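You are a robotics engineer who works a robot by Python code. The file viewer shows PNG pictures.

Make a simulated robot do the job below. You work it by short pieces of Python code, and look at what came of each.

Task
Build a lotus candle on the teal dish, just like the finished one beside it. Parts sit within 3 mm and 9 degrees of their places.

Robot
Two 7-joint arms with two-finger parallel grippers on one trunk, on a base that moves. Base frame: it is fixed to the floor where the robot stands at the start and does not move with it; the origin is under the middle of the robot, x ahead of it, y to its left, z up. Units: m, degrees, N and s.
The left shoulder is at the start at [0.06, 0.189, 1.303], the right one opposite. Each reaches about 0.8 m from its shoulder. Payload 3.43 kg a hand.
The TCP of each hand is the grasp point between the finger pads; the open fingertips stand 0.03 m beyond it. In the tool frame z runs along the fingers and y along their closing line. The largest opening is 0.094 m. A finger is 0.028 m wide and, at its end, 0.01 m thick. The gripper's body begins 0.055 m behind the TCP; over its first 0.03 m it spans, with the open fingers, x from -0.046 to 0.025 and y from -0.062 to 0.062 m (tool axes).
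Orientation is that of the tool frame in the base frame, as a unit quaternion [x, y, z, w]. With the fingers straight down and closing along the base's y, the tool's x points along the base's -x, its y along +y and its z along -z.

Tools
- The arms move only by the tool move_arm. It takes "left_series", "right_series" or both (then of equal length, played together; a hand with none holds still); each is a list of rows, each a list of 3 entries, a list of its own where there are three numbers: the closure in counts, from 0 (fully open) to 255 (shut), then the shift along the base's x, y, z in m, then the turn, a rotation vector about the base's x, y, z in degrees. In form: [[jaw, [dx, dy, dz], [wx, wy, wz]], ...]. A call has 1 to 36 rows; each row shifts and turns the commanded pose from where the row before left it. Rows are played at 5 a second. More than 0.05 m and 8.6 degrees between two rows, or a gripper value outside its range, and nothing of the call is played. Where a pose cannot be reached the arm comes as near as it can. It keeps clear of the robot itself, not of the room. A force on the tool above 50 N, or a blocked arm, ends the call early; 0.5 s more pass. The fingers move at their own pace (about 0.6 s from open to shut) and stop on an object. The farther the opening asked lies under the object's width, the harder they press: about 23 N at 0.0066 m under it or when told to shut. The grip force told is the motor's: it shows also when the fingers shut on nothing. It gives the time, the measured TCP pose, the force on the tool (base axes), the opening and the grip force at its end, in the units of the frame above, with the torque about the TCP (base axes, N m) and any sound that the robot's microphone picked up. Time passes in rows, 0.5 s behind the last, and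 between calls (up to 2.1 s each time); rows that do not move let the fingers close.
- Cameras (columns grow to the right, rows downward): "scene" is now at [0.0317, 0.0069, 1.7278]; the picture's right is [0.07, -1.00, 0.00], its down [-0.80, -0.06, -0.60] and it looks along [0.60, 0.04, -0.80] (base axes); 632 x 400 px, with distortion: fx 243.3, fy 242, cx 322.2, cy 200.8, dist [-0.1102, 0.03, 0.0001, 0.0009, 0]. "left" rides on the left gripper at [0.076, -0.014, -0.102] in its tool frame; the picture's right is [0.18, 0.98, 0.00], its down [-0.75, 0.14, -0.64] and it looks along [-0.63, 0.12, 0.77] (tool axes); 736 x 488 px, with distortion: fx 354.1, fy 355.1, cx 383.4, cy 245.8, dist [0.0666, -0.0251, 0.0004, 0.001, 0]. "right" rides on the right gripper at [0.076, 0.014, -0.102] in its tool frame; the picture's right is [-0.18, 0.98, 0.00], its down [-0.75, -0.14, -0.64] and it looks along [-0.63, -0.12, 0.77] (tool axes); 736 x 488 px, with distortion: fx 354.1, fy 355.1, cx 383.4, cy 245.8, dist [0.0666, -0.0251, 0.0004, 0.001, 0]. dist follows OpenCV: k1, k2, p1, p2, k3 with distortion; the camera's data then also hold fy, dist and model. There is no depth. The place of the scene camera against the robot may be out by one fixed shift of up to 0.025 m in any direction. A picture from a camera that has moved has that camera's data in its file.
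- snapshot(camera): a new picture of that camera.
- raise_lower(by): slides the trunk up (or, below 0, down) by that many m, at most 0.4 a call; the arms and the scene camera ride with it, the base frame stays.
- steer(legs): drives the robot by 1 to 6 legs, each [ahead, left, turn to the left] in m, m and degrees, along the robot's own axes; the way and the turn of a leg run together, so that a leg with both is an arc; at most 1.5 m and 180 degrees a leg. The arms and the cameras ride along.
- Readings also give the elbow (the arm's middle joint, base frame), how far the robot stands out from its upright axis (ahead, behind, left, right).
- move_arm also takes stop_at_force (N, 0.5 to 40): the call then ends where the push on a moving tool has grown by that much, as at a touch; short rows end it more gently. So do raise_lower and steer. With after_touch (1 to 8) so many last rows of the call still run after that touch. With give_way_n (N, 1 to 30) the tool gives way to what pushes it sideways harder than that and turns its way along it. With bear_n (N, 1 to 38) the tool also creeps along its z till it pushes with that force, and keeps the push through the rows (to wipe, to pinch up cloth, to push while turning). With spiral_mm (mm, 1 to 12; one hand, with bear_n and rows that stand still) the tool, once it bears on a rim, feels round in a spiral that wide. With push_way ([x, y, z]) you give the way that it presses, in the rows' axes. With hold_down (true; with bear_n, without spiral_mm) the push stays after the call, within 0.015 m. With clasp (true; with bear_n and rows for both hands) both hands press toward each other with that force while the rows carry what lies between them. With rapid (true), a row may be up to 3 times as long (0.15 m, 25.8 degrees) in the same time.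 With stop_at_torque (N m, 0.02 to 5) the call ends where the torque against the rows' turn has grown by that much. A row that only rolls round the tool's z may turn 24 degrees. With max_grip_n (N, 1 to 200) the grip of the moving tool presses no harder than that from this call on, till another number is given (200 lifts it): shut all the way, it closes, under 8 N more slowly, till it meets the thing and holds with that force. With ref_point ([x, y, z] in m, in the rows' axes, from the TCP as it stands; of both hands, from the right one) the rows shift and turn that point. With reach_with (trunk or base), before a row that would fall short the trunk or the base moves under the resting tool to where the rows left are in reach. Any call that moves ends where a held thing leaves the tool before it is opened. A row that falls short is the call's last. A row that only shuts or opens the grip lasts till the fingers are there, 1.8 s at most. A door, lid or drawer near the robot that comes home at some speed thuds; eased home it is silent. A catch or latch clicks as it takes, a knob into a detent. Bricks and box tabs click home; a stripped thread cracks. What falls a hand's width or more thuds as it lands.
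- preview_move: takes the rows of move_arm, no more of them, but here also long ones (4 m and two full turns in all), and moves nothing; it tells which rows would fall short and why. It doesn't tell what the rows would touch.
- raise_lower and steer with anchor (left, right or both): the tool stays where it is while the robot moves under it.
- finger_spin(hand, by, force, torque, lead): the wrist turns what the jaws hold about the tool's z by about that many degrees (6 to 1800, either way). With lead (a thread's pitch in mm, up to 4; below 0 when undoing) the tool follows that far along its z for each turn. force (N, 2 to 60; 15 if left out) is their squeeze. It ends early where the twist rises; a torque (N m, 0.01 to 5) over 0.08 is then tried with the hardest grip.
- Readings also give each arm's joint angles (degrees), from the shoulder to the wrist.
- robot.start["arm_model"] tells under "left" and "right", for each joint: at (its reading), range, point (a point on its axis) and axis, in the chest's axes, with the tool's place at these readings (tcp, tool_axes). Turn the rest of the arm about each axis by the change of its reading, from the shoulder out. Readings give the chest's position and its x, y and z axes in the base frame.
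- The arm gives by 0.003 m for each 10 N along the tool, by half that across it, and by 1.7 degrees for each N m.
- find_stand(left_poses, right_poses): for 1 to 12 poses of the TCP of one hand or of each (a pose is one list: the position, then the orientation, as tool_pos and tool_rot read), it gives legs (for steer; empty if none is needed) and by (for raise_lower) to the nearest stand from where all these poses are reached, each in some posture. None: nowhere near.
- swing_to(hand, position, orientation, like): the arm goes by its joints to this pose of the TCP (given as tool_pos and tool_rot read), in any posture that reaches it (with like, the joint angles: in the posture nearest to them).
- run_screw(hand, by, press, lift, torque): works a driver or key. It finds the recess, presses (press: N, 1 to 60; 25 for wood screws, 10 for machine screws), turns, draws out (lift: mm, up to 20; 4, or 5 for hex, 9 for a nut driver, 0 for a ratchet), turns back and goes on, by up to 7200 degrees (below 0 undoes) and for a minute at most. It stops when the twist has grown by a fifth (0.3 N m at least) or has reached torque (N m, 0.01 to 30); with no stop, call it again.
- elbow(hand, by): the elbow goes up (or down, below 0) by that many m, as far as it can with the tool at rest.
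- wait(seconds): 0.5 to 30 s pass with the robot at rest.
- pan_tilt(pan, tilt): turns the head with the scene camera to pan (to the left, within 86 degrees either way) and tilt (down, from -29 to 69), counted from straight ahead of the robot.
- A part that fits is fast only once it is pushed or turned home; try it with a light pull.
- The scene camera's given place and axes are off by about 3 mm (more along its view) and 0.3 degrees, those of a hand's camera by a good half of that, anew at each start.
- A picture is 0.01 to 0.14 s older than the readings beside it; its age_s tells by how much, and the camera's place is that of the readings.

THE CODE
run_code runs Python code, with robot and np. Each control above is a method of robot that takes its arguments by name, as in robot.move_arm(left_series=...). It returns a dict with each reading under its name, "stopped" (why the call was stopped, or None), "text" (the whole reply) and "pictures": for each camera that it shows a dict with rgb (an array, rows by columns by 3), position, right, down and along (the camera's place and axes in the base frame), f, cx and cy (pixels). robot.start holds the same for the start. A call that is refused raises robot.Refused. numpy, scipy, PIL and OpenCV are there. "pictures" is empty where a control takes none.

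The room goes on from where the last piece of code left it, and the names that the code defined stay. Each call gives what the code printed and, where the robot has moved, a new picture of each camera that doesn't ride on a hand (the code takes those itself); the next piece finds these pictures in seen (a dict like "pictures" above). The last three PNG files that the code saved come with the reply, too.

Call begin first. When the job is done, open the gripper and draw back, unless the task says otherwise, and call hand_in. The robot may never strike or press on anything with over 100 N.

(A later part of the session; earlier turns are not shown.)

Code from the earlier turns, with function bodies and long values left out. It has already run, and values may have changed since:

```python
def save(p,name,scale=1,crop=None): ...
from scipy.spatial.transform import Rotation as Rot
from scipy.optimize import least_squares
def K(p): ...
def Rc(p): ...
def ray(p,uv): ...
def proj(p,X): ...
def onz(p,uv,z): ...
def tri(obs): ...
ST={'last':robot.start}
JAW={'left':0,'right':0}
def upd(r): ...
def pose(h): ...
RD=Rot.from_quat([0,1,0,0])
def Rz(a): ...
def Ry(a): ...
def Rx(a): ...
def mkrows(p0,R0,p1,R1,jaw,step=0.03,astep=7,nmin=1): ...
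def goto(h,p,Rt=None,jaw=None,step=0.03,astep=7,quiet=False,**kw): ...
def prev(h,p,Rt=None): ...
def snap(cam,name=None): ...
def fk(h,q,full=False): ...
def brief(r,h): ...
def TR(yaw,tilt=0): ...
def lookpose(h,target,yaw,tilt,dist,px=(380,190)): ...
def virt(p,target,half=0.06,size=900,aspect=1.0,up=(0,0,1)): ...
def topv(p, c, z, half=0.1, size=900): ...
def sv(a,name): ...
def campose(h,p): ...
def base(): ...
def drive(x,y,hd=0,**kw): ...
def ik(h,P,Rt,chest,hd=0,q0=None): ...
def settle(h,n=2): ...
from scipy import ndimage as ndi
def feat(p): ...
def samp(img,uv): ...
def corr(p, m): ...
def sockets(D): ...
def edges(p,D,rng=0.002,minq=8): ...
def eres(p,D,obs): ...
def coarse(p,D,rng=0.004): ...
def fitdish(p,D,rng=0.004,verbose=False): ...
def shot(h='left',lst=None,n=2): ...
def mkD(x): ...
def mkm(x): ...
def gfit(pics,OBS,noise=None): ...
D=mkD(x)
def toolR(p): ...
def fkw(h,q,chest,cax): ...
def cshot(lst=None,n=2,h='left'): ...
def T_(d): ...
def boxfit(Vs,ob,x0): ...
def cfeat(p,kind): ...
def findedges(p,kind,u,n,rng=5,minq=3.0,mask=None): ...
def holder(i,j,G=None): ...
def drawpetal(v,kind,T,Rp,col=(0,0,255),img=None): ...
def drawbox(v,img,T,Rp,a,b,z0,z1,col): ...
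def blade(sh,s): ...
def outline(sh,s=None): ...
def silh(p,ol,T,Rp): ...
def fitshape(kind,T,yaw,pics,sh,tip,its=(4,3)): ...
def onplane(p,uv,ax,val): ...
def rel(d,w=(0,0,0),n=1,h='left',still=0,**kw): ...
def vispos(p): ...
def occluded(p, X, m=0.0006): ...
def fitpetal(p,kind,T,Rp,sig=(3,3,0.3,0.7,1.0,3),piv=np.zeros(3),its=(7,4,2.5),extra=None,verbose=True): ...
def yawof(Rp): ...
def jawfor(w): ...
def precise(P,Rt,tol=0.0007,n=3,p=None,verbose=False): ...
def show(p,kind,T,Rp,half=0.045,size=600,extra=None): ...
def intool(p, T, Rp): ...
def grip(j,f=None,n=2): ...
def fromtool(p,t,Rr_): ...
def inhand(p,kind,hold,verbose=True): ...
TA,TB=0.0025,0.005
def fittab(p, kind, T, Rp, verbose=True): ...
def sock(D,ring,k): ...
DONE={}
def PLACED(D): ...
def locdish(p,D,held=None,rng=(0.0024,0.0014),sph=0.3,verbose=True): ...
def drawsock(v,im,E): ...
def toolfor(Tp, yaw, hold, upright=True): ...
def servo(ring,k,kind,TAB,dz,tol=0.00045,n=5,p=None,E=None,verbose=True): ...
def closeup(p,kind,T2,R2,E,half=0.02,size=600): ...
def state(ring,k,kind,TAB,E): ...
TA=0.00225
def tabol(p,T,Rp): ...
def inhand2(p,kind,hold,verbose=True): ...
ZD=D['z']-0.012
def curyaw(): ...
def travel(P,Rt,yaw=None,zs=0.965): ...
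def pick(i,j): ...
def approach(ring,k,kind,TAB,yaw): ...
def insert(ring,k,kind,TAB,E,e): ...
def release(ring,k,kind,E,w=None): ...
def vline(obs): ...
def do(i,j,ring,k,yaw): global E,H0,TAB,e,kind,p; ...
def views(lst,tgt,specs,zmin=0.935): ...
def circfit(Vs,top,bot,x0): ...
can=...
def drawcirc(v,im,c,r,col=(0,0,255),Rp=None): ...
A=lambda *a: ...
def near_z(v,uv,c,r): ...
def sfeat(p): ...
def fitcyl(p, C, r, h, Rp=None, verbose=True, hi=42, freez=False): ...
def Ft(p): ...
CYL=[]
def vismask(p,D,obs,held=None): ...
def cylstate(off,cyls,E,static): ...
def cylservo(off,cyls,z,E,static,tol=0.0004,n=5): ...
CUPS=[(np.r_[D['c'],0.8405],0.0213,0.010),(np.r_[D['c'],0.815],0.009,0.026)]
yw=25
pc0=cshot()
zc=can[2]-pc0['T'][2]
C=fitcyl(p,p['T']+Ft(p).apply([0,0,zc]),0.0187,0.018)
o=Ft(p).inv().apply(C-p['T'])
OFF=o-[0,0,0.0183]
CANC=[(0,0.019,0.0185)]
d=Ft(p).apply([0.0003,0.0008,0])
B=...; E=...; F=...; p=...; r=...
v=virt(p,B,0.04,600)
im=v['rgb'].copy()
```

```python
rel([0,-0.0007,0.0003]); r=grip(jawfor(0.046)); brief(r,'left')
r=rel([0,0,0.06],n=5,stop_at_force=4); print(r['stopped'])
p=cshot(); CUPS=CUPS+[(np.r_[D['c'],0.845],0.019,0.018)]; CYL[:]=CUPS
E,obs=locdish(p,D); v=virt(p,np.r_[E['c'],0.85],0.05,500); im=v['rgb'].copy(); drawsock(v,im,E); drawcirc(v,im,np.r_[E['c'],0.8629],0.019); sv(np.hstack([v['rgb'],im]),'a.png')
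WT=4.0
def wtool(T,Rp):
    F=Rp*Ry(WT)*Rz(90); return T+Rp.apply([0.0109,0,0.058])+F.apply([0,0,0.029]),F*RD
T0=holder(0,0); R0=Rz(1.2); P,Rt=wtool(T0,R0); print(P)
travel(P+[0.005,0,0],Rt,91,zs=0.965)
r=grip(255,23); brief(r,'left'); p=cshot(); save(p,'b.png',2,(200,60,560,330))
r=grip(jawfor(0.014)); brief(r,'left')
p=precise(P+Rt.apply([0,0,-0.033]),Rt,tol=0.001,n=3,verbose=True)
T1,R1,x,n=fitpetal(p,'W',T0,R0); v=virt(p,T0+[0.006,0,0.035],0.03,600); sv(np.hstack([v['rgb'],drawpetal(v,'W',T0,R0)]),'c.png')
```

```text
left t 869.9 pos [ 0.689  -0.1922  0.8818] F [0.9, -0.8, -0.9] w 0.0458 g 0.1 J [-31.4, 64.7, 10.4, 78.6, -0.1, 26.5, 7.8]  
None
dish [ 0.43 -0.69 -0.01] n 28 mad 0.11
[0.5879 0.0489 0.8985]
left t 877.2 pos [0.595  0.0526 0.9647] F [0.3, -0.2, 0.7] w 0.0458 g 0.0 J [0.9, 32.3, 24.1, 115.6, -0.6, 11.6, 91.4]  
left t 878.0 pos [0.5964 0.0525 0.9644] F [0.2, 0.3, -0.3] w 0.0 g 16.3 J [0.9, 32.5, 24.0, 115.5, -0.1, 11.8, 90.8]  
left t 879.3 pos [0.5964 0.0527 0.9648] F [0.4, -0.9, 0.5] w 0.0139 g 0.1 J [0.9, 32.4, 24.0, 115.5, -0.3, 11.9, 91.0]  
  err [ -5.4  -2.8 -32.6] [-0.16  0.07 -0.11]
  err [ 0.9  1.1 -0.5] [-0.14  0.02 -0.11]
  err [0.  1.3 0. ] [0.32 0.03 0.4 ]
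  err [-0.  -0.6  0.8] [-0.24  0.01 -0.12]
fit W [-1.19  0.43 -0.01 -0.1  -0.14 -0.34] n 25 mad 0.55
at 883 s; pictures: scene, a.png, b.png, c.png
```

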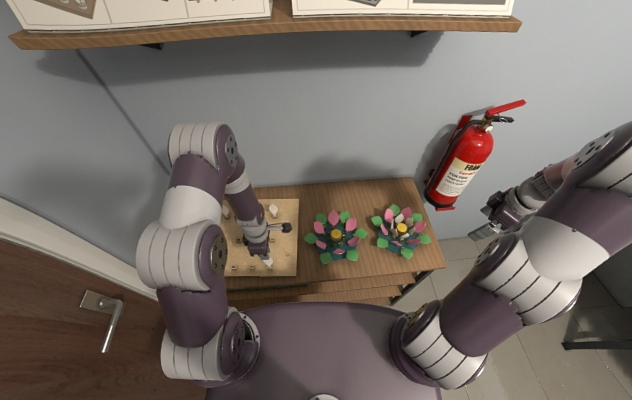

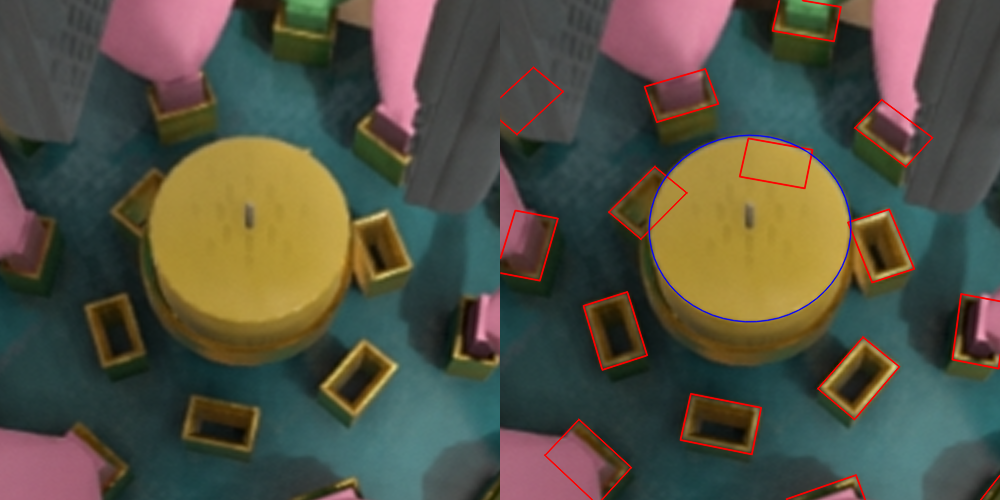

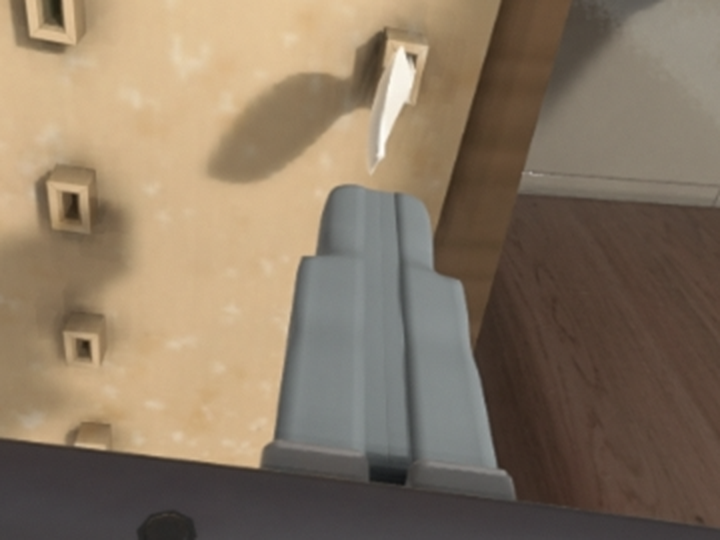

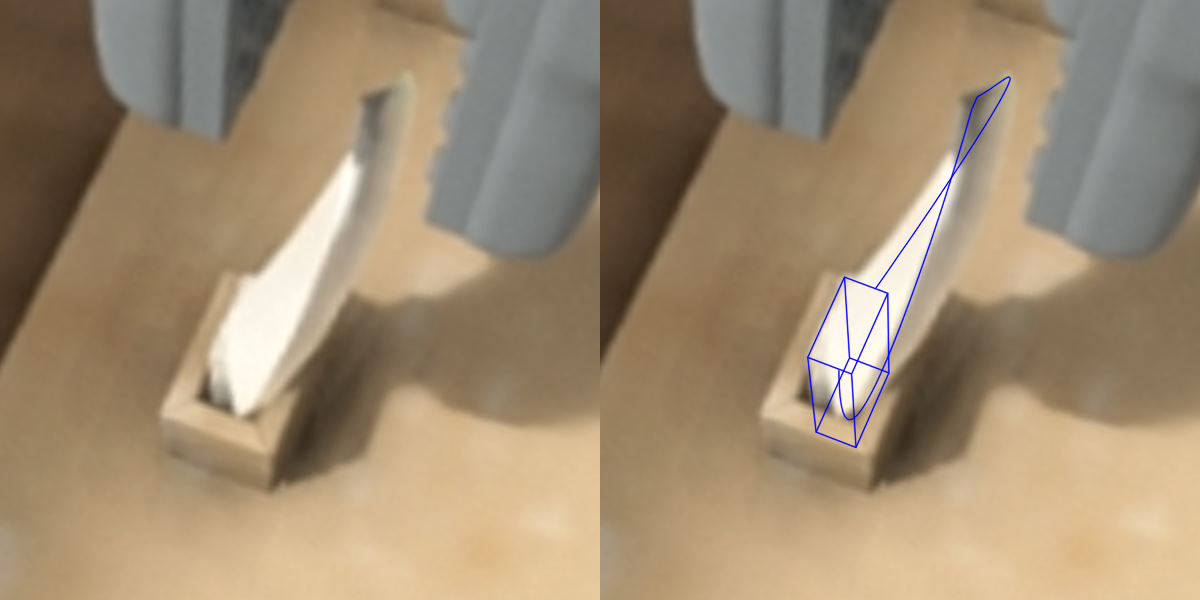

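```python
WT=2.0
def wtool(T,Rp):
    F=Rp*Ry(WT)*Rz(90); return T+Rp.apply([0.0117,0,0.055])+F.apply([0,0,0.029]),F*RD
P,Rt=wtool(T0,R0)
p=precise(P+Rt.apply([0,0,-0.033]),Rt,tol=0.001,n=2,verbose=True)
r=rel(P-p['T'],n=5,stop_at_force=3); print(r['stopped'])
p=precise(P,Rt,tol=0.0008,n=2,verbose=True)
v=virt(p,T0+[0.006,0,0.03],0.03,600); a=np.hstack([v['rgb'],drawpetal(v,'W',T0,R0)])
pw0=p
r=grip(255,12); r=grip(255,23); p=cshot(); brief(ST['last'],'left'); print(ST['last']['left_wrist_torque'])
v=virt(p,T0+[0.006,0,0.03],0.03,600); sv(np.vstack([a,np.hstack([v['rgb'],drawpetal(v,'W',T0,R0)])]),'a.png')
H0=intool(p,T0,R0); print(H0[0]*1000)
```

```text
err [-1.4 -0.6 -2.1] [-0.19 -1.99 -0.12]
  err [ 0.7 -1.1 -1. ] [-0.26 -0.13 -0.17]
  err [-0.6  0.4  1.3] [ 0.17 -0.1   0.49]
None
  err [ 0.9 -0.8 -1.3] [ 0.19 -0.13  0.38]
  err [0.1 0.8 0.7] [ 0.1   0.38 -0.03]
  err [-0.3 -0.8 -0.3] [ 0.1  -0.26 -0.13]
left t 892.9 pos [0.5871 0.0504 0.8958] F [-3.7, -1.2, 2.9] w 0.0037 g 22.8 J [0.7, 41.4, 31.6, 108.3, 8.1, 1.0, 82.9]  
[-0.05, 0.24, -0.01]
[ -0.6212   8.6697 -84.0091]
at 893 s; pictures: scene, a.png
```

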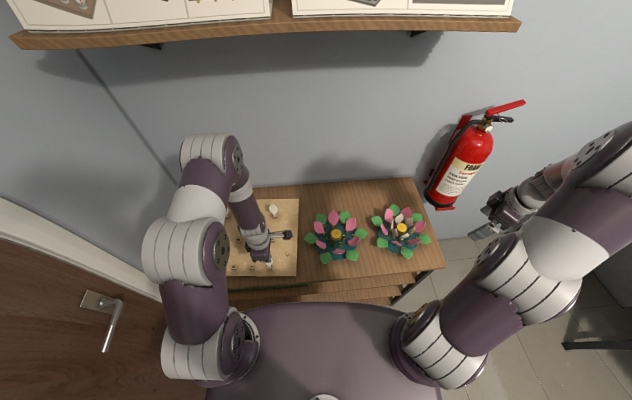

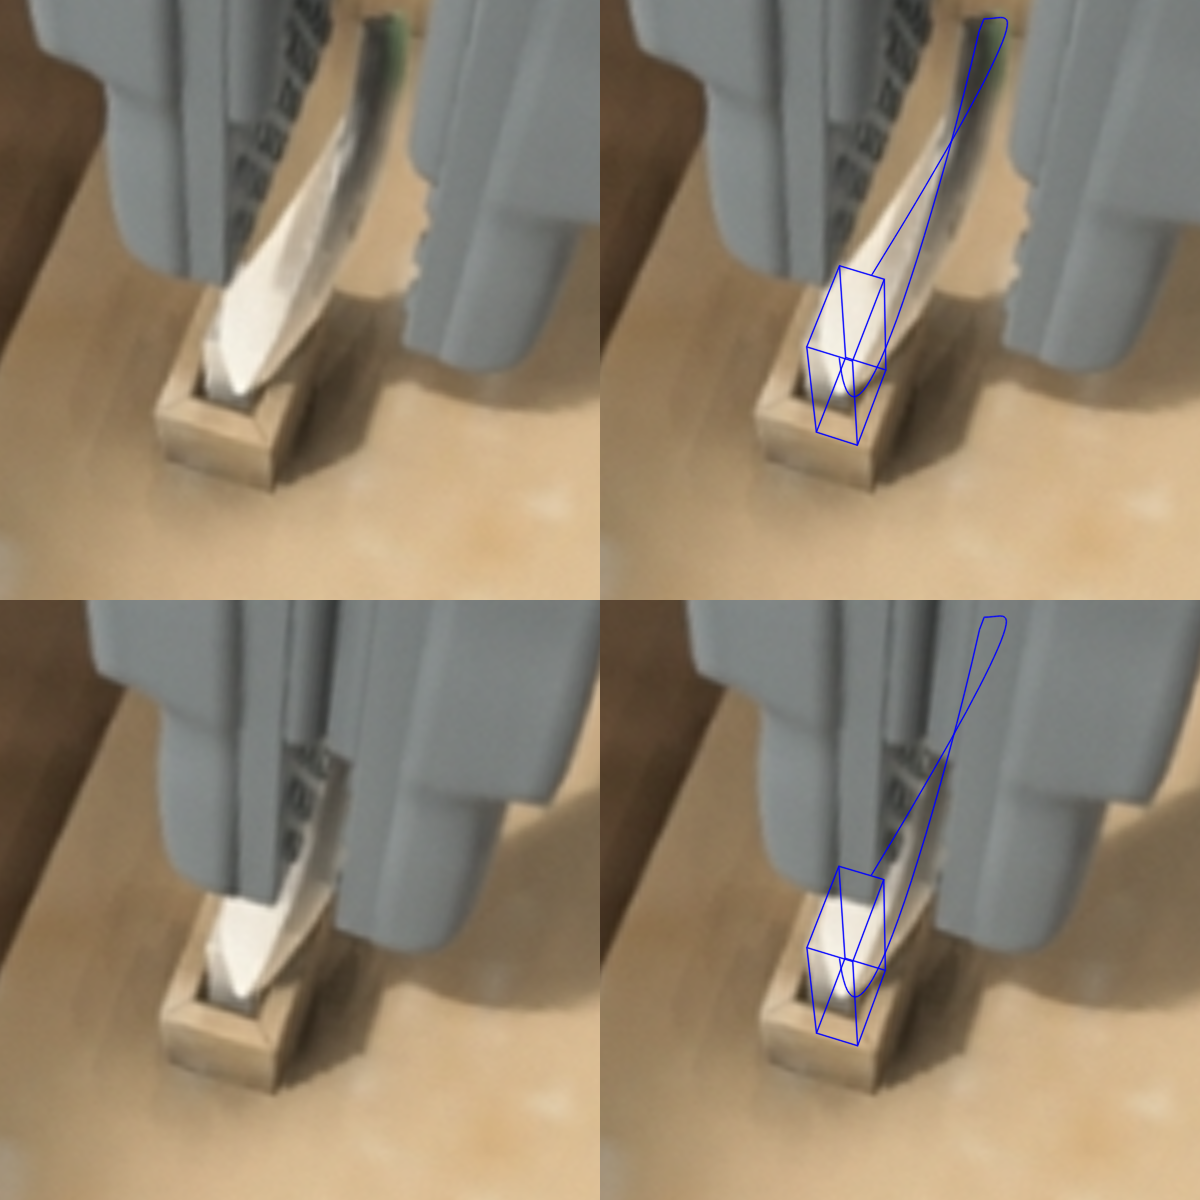

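```python
rel([-0.0008,-0.0002,0]); p=cshot(n=3); brief(ST['last'],'left'); print(ST['last']['left_wrist_torque'])
r=rel([0,0,0.016],n=5,stop_at_force=9); brief(r,'left')
rel([0,0,0.02],n=2); p=cshot(); T1,R1=fromtool(p,*H0)
v=virt(p,T1+[0.003,0,0.012],0.016,600); a=np.hstack([v['rgb'],drawpetal(v,'W',T1,R1)]); sv(a,'a.png'); print(p['w'])
```

```text
left t 894.1 pos [0.5854 0.0505 0.8958] F [-2.7, 0.6, 0.7] w 0.0038 g 22.9 J [0.5, 41.1, 32.0, 108.2, 8.3, 1.0, 82.9]  
[0.05, 0.19, 0.0]
left t 895.6 pos [0.5885 0.0507 0.9143] F [-0.6, -0.8, 0.3] w 0.0037 g 23.3 J [0.6, 40.6, 26.7, 113.3, 7.4, 1.3, 83.7]  
0.0037
at 898 s; pictures: scene, a.png
```

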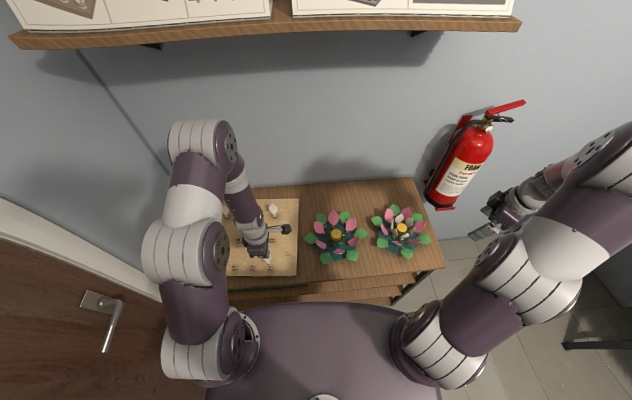

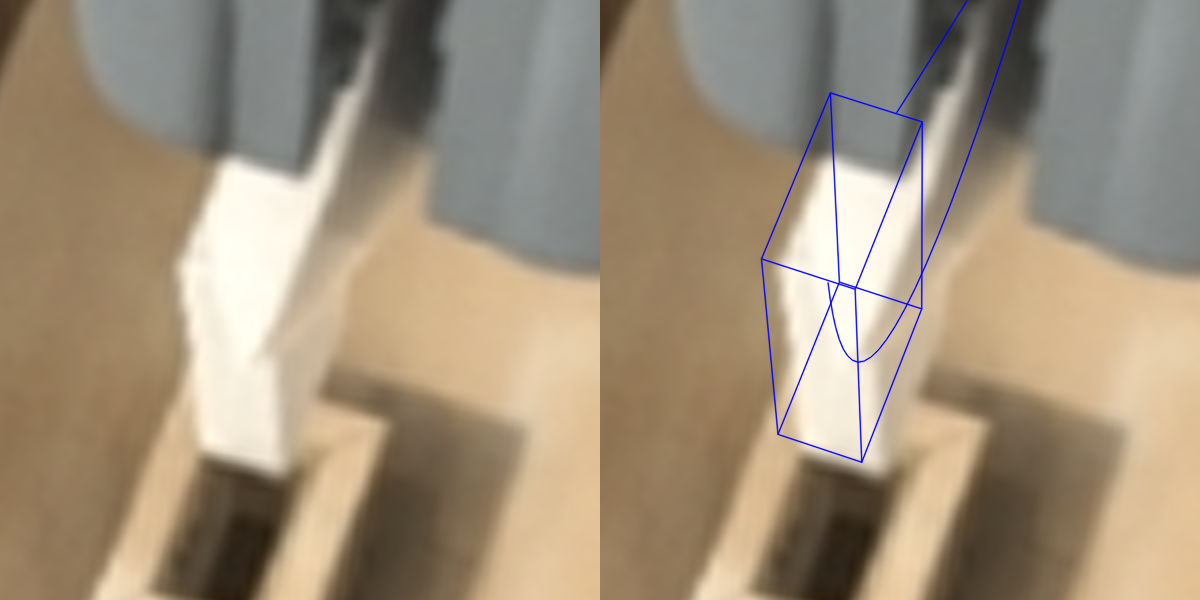

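```python
PIVW=np.array([0.0117,0,0.060])
def wcorners(p,v,hold,uv1,uv2):
    T,Rp=fromtool(p,*hold)
    def mk(x):
        R2=Rp*Rot.from_rotvec([x[0],x[1],0],degrees=True); return T+Rp.apply(PIVW+[0,x[2]/1000,0])-R2.apply(PIVW),R2
    def f(x):
        T2,R2=mk(x); u=proj(v,T2+R2.apply([[-TA,-TB,0],[TA,-TB,0]])); return np.r_[(u-np.array([uv1,uv2])).ravel()/3,x[0]/0.4,x[2]/0.6]
    s=least_squares(f,np.zeros(3)); h=intool(p,*mk(s.x)); print('wcorners',s.x.round(2),s.fun.round(1),(h[0]*1000).round(2),(Rz(90)*h[1]).as_rotvec(degrees=True).round(2)); return h
TAB=wcorners(p,v,H0,(202,450),(288,477)); kind='W'
def approachW(ring,k,TAB,yaw):
    c,az=sock(D,ring,k); assert abs((yaw-90-az+180)%360-180)<5
    P,Rt=toolfor(c+[0,0,0.02],az,TAB); travel(P,Rt,yaw,zs=0.993)
    p=precise(P+[0,0,0.03],Rt,tol=0.002,n=1)
    p,E,e=servo(ring,k,'W',TAB,0.03,tol=0.0015,n=2,p=p)
    p,E,e=servo(ring,k,'W',TAB,0.012,tol=0.0012,n=2,p=p,E=E)
    return p,E,e
ring,k=0,4
p,E,e=approachW(ring,k,TAB,6)
sv(closeup(p,kind,*fromtool(p,*TAB),E,half=0.016),'a.png'); save(p,'b.png',1.5)
```

```text
wcorners [-0.09 -1.56 -0.19] [ 1.8  0.4 -1.8 -0.5 -0.2 -0.3] [ -0.92   7.03 -84.24] [-0.03 -3.9  -0.22]
left t 902.2 pos [ 0.6942 -0.2339  0.995 ] F [-0.1, 0.1, -0.3] w 0.0037 g 23.1 J [-36.7, 58.8, -0.2, 79.8, -4.4, 44.5, 46.7]  
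  servo err [  1.04   1.11 -20.83] [0.18 0.2  0.19] n 22 dish [0.11 0.69] 0.05
  servo err [ 0.05 -0.12  1.47] [0.26 0.19 0.06] n 22 dish [ 0.03 -0.89] -0.01
  servo err [ 0.08 -0.03  0.27] [0.22 0.12 0.03] n 22 dish [-0.44  0.14] 0.04
  servo err [  0.08  -0.03 -17.73] [0.22 0.12 0.03] n 23 dish [-0.44  0.14] 0.04
  servo err [ 0.92 -0.35  0.18] [0.29 0.27 0.13] n 20 dish [ 0.11 -0.19] 0.07
at 908 s; pictures: scene, a.png, b.png
```

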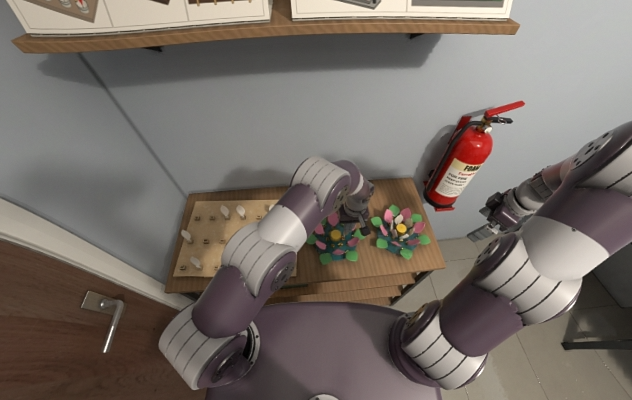

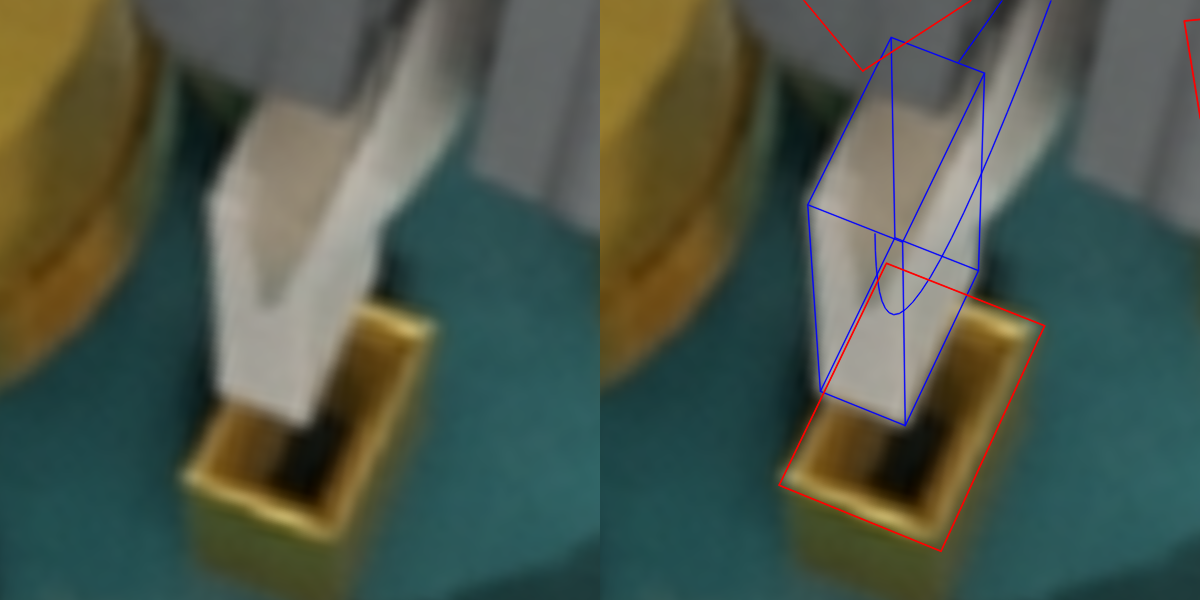

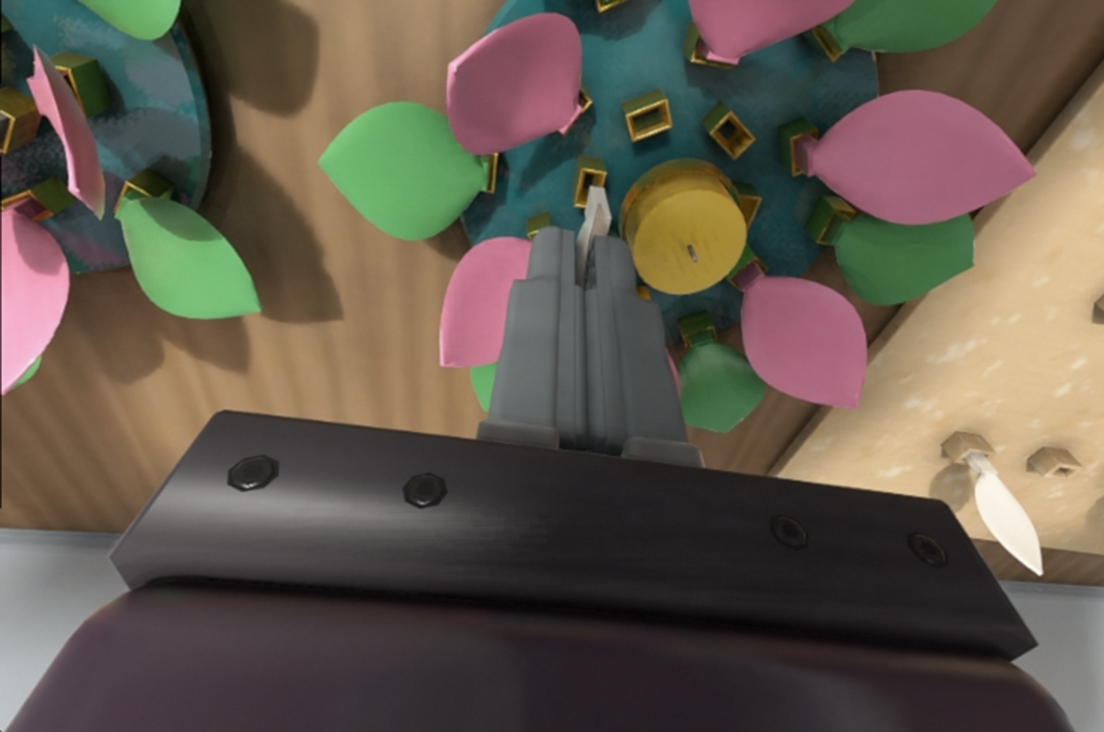

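```python
def releaseW(ring,k,E):
    rel([0,0,0.0003]); r=grip(jawfor(0.013)); p=cshot(); c,az=sock(E,ring,k)
    E,obs=locdish(p,E,('W',np.r_[c[:2],ZD],Rz(az))); c,az=sock(E,ring,k)
    a=closeup(p,'W',np.r_[c[:2],ZD],Rz(az),E,half=0.03,size=500)
    r=rel(p['R'].apply([0,0,-0.035]),n=4,stop_at_force=3); DONE[(ring,k)]='W'
    if r['stopped']: brief(r,'left')
    else: rel([0,0,0.03],n=2)
    sv(a,'rel.png')
def finishW(ring,k,TAB,E,p=None):
    p,E,e=servo(ring,k,'W',TAB,0.0025,p=p,E=E,tol=0.00045,n=6)
    sv(closeup(p,'W',*fromtool(p,*TAB),E,half=0.016,size=500),'appr.png')
    ok,p,E,e=insert(ring,k,'W',TAB,E,e); print('seated',ok)
    if ok: releaseW(ring,k,E)
    return ok,p,E,e
ok,p,E,e=finishW(ring,k,TAB,E,p)
```

```text
servo err [ 0.92 -0.34 -9.32] [0.29 0.27 0.14] n 20 dish [ 0.11 -0.18] 0.08
  servo err [-0.48  0.71  0.11] [0.3  0.19 0.1 ] n 19 dish [ 0.08 -0.12] 0.09
  servo err [ 0.77  0.1  -0.63] [0.22 0.2  0.19] n 19 dish [ 0.05 -0.1 ] 0.15
  servo err [-0.4  -0.28  0.43] [0.25 0.09 0.18] n 20 dish [ 0.28 -0.23] 0.03
  depth 4.5 lat [-0.54 -0.16] F(sock) [-1.  -0.4 -0.3] n 18 dish [ 0.56 -0.7 ] w 0.0037
  depth 12.2 lat [-0.27 -0.22] F(sock) [0.2 0.6 2.3] n 19 dish [0.22 0.02] w 0.0037
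seated True
dish [-0.46 -0.41 -0.03] n 18 mad 0.17
at 920 s; pictures: scene, appr.png, ins.png, rel.png
```

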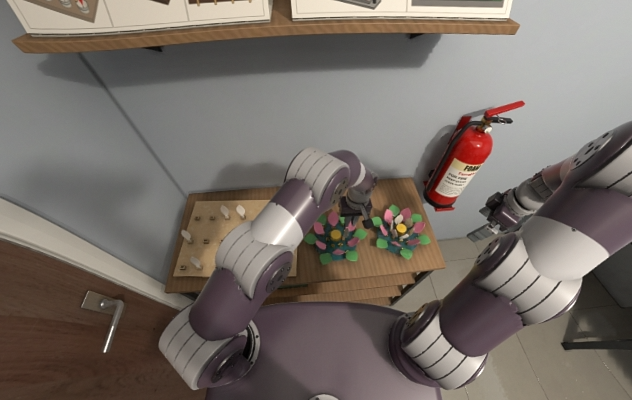

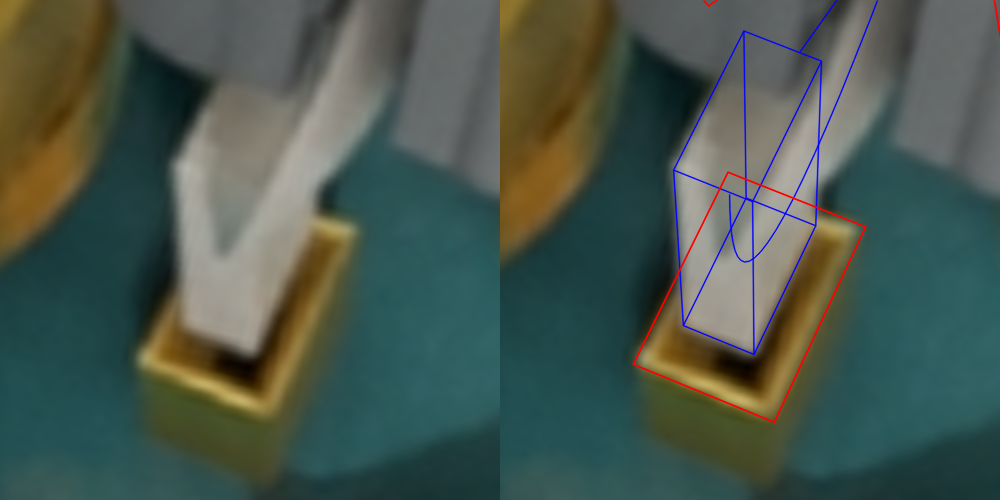

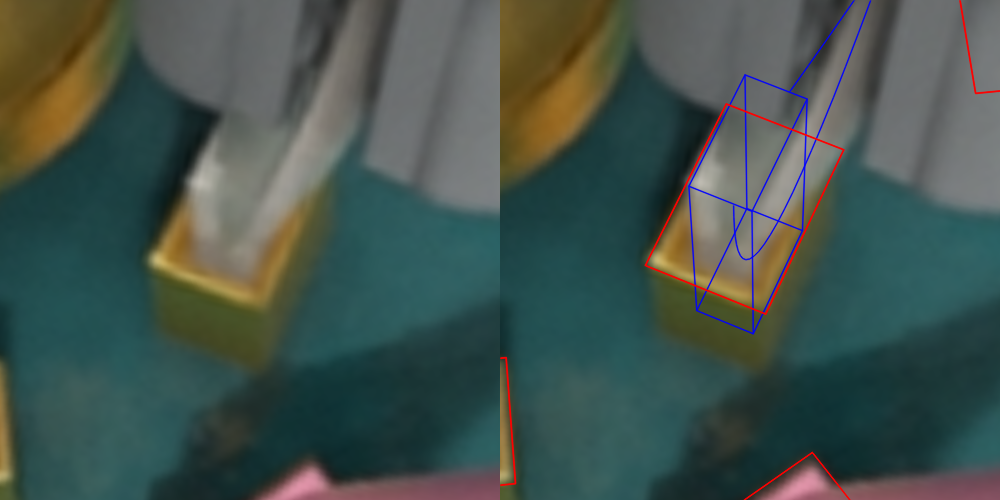

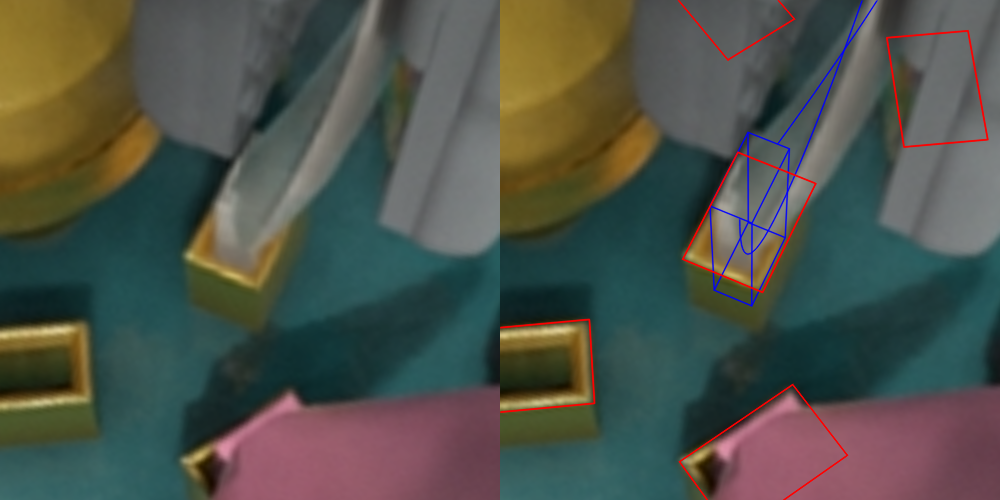

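```python
WT=3.9
def wtool(T,Rp):
    F=Rp*Ry(WT)*Rz(90); return T+Rp.apply([0.0110,0,0.055])+F.apply([0,0,0.029]),F*RD
def pickW(i,j):
    T0=holder(i,j)+[0,0.0002*j*(i>0),0]; R0=Rz(1.2); P,Rt=wtool(T0,R0); JAW['left']=jawfor(0.014)
    travel(P+[0.005,0,0],Rt,91,zs=0.965)
    p=precise(P+Rt.apply([0,0,-0.033]),Rt,tol=0.0012,n=3)
    r=rel(P-p['T'],n=5,stop_at_force=3)
    if r['stopped']: brief(r,'left'); raise RuntimeError('touch')
    p=precise(P,Rt,tol=0.0009,n=2)
    r=grip(255,12); r=grip(255,23); p=cshot(n=3); brief(ST['last'],'left'); H0=intool(p,T0,R0)
    v=virt(p,T0+[0.006,0,0.02],0.025,500); sv(np.hstack([v['rgb'],drawpetal(v,'W',T0,R0)]),'pick.png')
    F=np.array(ST['last']['left_contact_force']); F[np.abs(F)<1]=0
    r=rel([F[0]*0.0002,F[1]*0.0002,0.016],n=5,stop_at_force=9)
    if r['stopped']: brief(r,'left'); raise RuntimeError('stuck')
    rel([0,0,0.02],n=2); print('H0',(H0[0]*1000).round(2))
    # the pads fix the lean and the sideways place of the tab: start from the first petal's values
    return (np.array([H0[0][0],0.0070,H0[0][2]]),TABW[1])
TABW=TAB
def wfit(p,hold):
    T,Rp=fromtool(p,*hold); Bl=ndi.gaussian_filter(np.asarray(p['rgb']).astype(float).min(2),0.4)
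    P=[];Q=[];M=[]
    for x_ in np.linspace(-0.0013,0.0013,6): P.append([x_,-TB,0]);Q.append([x_+.001,-TB,0]);M.append([x_,-TB,0.006])
    for z in np.linspace(0.003,0.017,6): P.append([-TA,-TB,z]);Q.append([-TA,-TB,z+.001]);M.append([0,-TB,z])
    for y in np.linspace(-0.0038,0.002,6): P.append([TA,y,0]);Q.append([TA,y+.001,0]);M.append([0,y,0.002])
    ol=(np.array(P),np.array(Q),np.array(M),np.zeros((18,3))); x=np.zeros(4)
    def mk(x):
        R2=Rp*Rot.from_rotvec([x[0],x[1],0],degrees=True); return T+Rp.apply(PIVW+[0,x[2]/1000,0])-R2.apply(PIVW),R2
    for rng in (4,2.5):
        u,n,d=silh(p,ol,*mk(x)); ts=np.arange(-rng,rng+.01,0.1); pr=samp(Bl,u[:,None]+ts[None,:,None]*n[:,None]); g=-ndi.gaussian_filter1d(pr,5,axis=1,order=1,mode='nearest')*10
        kk=np.argmax(g,1); e=u+n*ts[kk][:,None]; ok=(g.max(1)>6)&(kk>1)&(kk<len(ts)-2)
        def f(x):
            u,n,d=silh(p,ol,*mk(x)); return np.r_[((u+n*x[3]-e)*n).sum(1)[ok]/0.3,x[0]/0.3,x[1]/2,x[2]/0.8,x[3]/0.3]
        s=least_squares(f,x,loss='soft_l1'); x=s.x
    h=intool(p,*mk(x)); print('wfit',x.round(2),ok[:6].sum(),ok[6:12].sum(),ok[12:].sum(),(h[0]*1000).round(2)); return h
def startW(i,j,k_,yaw):
    global TAB,p,E,e,ring,k,kind
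    ring,k,kind=0,k_,'W'
    TAB=pickW(i,j); p,E,e=approachW(0,k,TAB,yaw); TAB=wfit(p,TAB)
    sv(closeup(p,'W',*fromtool(p,*TAB),E,half=0.016,size=500),'a.png')
startW(2,0,5,66)
```

```text
left t 922.6 pos [0.8094 0.0531 0.9642] F [0.0, -0.4, 1.4] w 0.0133 g 0.1 J [1.0, 66.2, 1.3, 67.7, 0.2, 48.4, 90.2]  
left t 933.3 pos [0.8035 0.0538 0.8955] F [-0.1, -0.3, -0.1] w 0.0036 g 22.7 J [1.0, 74.3, 3.3, 62.7, 0.4, 43.1, 90.5]  
H0 [  0.68   7.37 -84.55]
left t 939.2 pos [ 0.7321 -0.2128  0.9943] F [-0.4, -0.2, -0.2] w 0.0036 g 23.3 J [-30.7, 60.7, 3.7, 68.8, 0.6, 50.8, 97.2]  
  servo err [  1.72  -1.1  -20.37] [-0.18  0.28  0.31] n 19 dish [-0.03  0.68] 0.05
  servo err [ 0.03 -0.6   0.56] [-0.18  0.3   0.28] n 21 dish [ 0.18 -0.2 ] 0.11
  servo err [  0.02  -0.57 -17.44] [-0.18  0.3   0.35] n 21 dish [ 0.16 -0.2 ] 0.17
  servo err [ 0.25 -0.96  0.99] [-0.25  0.35  0.33] n 15 dish [0.69 0.41] 0.16
wfit [-0.07 -0.09 -0.26  0.68] 6 6 6 [  0.34   6.9  -84.57]
at 944 s; pictures: scene, pick.png, a.png
```

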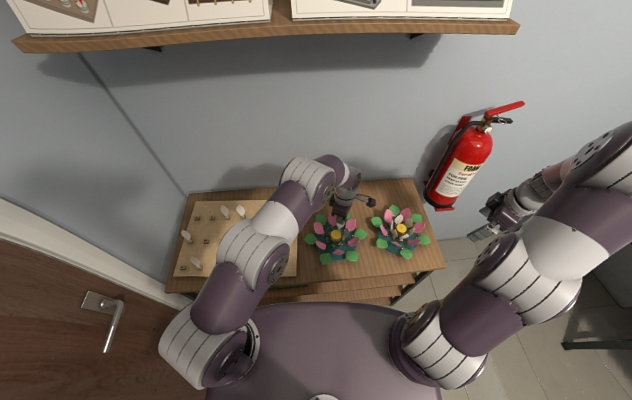

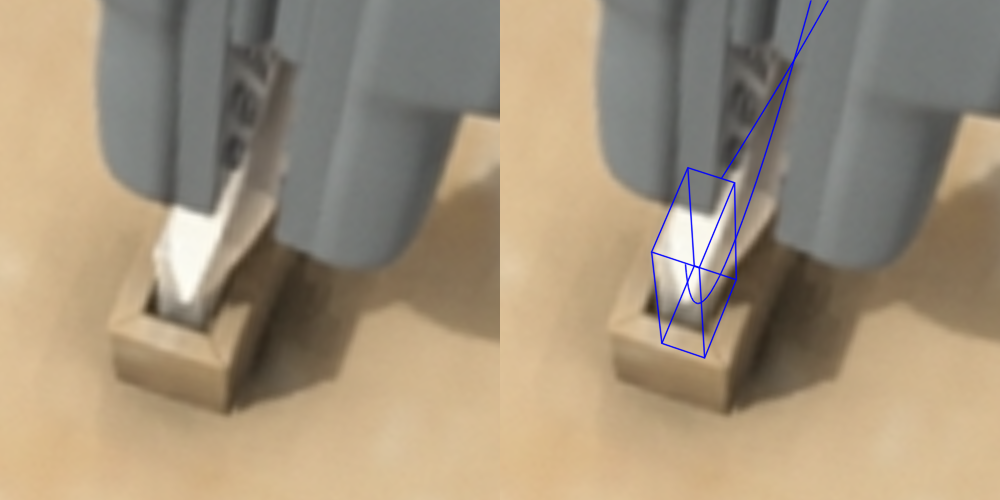

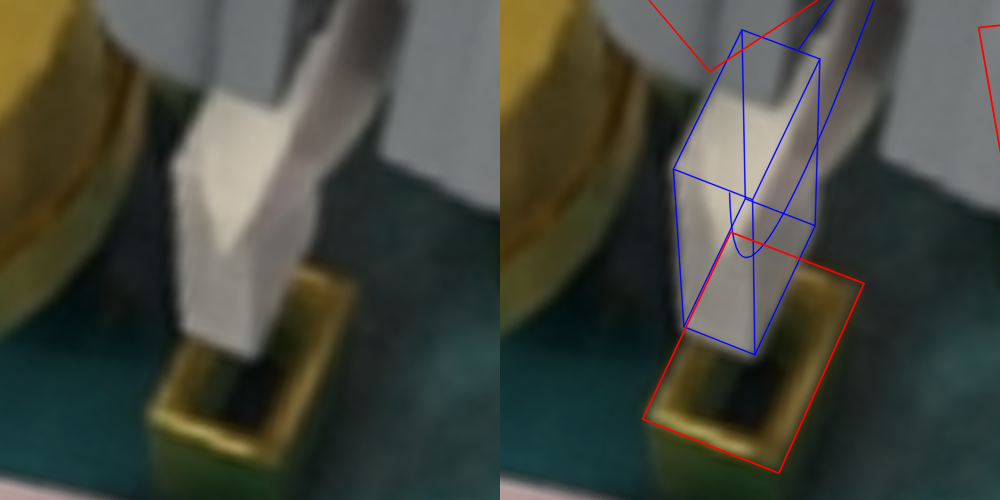

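```python
ok,p,E,e=finishW(ring,k,TAB,E,p)
if ok: startW(0,4,3,-54)
```

```text
servo err [ 0.29 -0.61 -8.49] [-0.14  0.4   0.33] n 15 dish [0.69 0.41] 0.16
  servo err [ 0.18  1.27 -0.21] [-0.    0.3   0.38] n 14 dish [-0.15 -0.72] 0.16
  servo err [ 0.13  0.29 -0.35] [-0.03  0.34  0.32] n 17 dish [ 0.93 -1.03] 0.04
  depth 5.7 lat [-0.36 -0.02] F(sock) [-1.7  1.3  0.7] n 16 dish [-0.21  0.12] w 0.0036
  depth 13.0 lat [-0.29 -0.52] F(sock) [-1.6  1.2  0.8] n 14 dish [ 0.34 -0.48] w 0.0036
seated True
dish [-0.01 -0.01 -0.04] n 14 mad 0.14
left t 959.4 pos [0.5896 0.3124 0.9621] F [0.6, -0.2, -0.2] w 0.0139 g 0.1 J [41.3, 42.7, 20.2, 94.7, -5.6, 25.1, 55.1]  
left t 969.2 pos [0.5824 0.3131 0.8961] F [1.2, -0.7, 2.4] w 0.0035 g 23.1 J [41.7, 51.9, 22.9, 88.9, -8.5, 19.5, 57.6]  
H0 [  0.1    6.33 -85.19]
left t 977.9 pos [ 0.6533 -0.2175  0.9919] F [0.5, -0.1, 0.2] w 0.0035 g 22.4 J [-38.3, 44.9, 15.9, 87.6, -7.3, 30.8, -9.0]  
  servo err [  0.31  -0.08 -18.93] [-0.36  0.11  0.12] n 20 dish [-0.11  0.72] -0.0
  servo err [-1.01 -1.31 -0.59] [-0.33  0.09  0.08] n 21 dish [-0.35  0.73] 0.01
  servo err [-0.11  0.6   0.75] [-0.33  0.16  0.08] n 19 dish [-0.11  0.45] -0.09
  servo err [ -0.12   0.6  -17.25] [-0.33  0.16  0.07] n 19 dish [-0.11  0.45] -0.1
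  servo err [-0.74  0.06  0.32] [-0.31  0.21  0.1 ] n 16 dish [0.27 0.1 ] 0.01
wfit [ 0.08 -0.02  0.33  0.51] 6 6 6 [  0.51   6.98 -85.19]
at 984 s; pictures: scene, rel.png, pick.png, a.png
```

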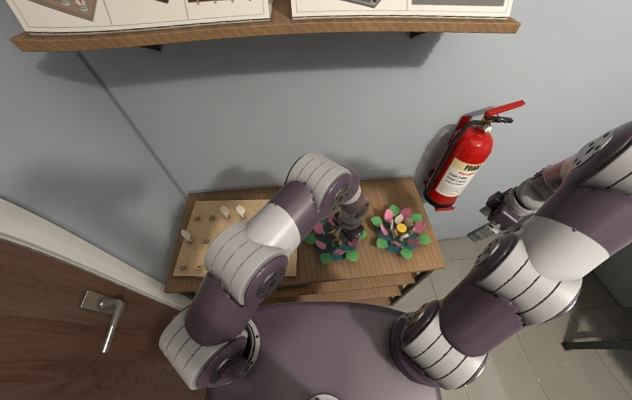

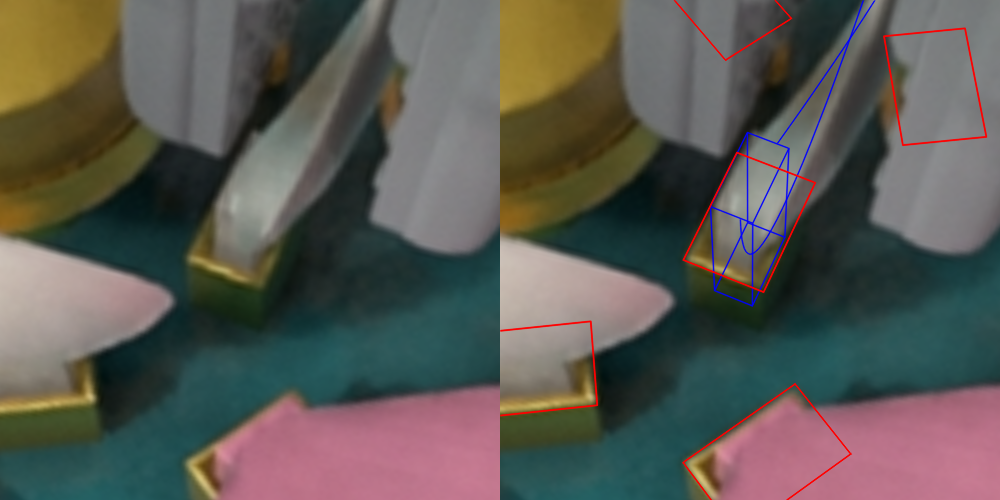

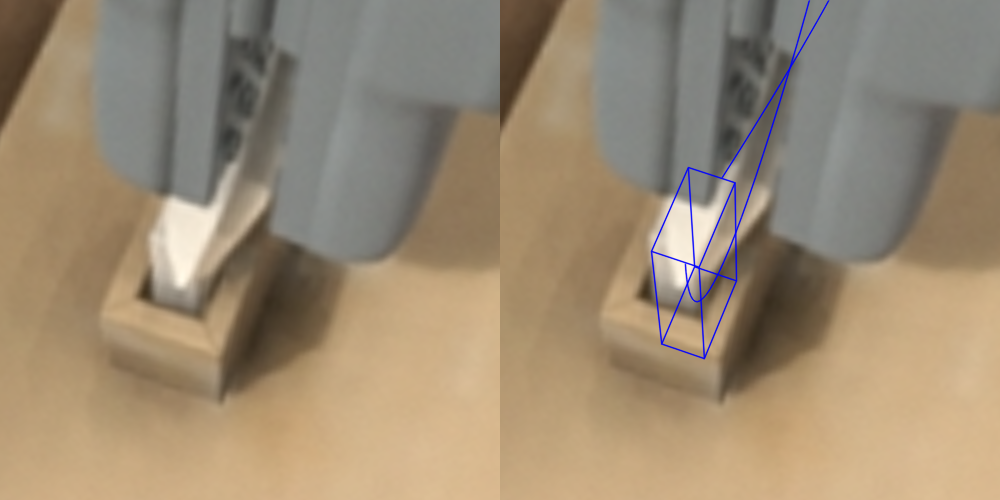

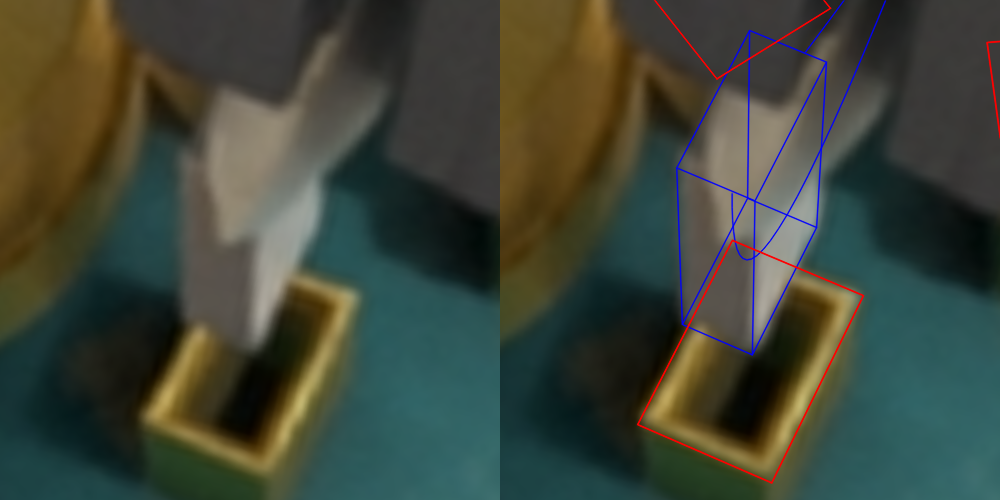

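```python
TAB=(TAB[0]+[0.0005,0,0],TAB[1])
ok,p,E,e=finishW(ring,k,TAB,E,p)
```

```text
servo err [-1.25  0.8  -9.17] [-0.24  0.24  0.12] n 16 dish [0.28 0.1 ] 0.03
  servo err [ 1.   -0.   -0.09] [-0.17  0.22  0.23] n 18 dish [ 0.26 -0.08] 0.02
  servo err [-0.52 -0.02 -0.04] [-0.27  0.08  0.17] n 19 dish [-0.32  0.28] 0.07
  depth 5.0 lat [-0.36 -0.21] F(sock) [-0.8  2.8  0. ] n 18 dish [0.33 0.09] w 0.0035
  depth 12.8 lat [-0.08 -0.28] F(sock) [-0.5  0.5  1.7] n 21 dish [0.32 0.77] w 0.0035
seated True
dish [ 0.11 -0.25  0.01] n 19 mad 0.17
at 994 s; pictures: scene, appr.png, ins.png, rel.png
```

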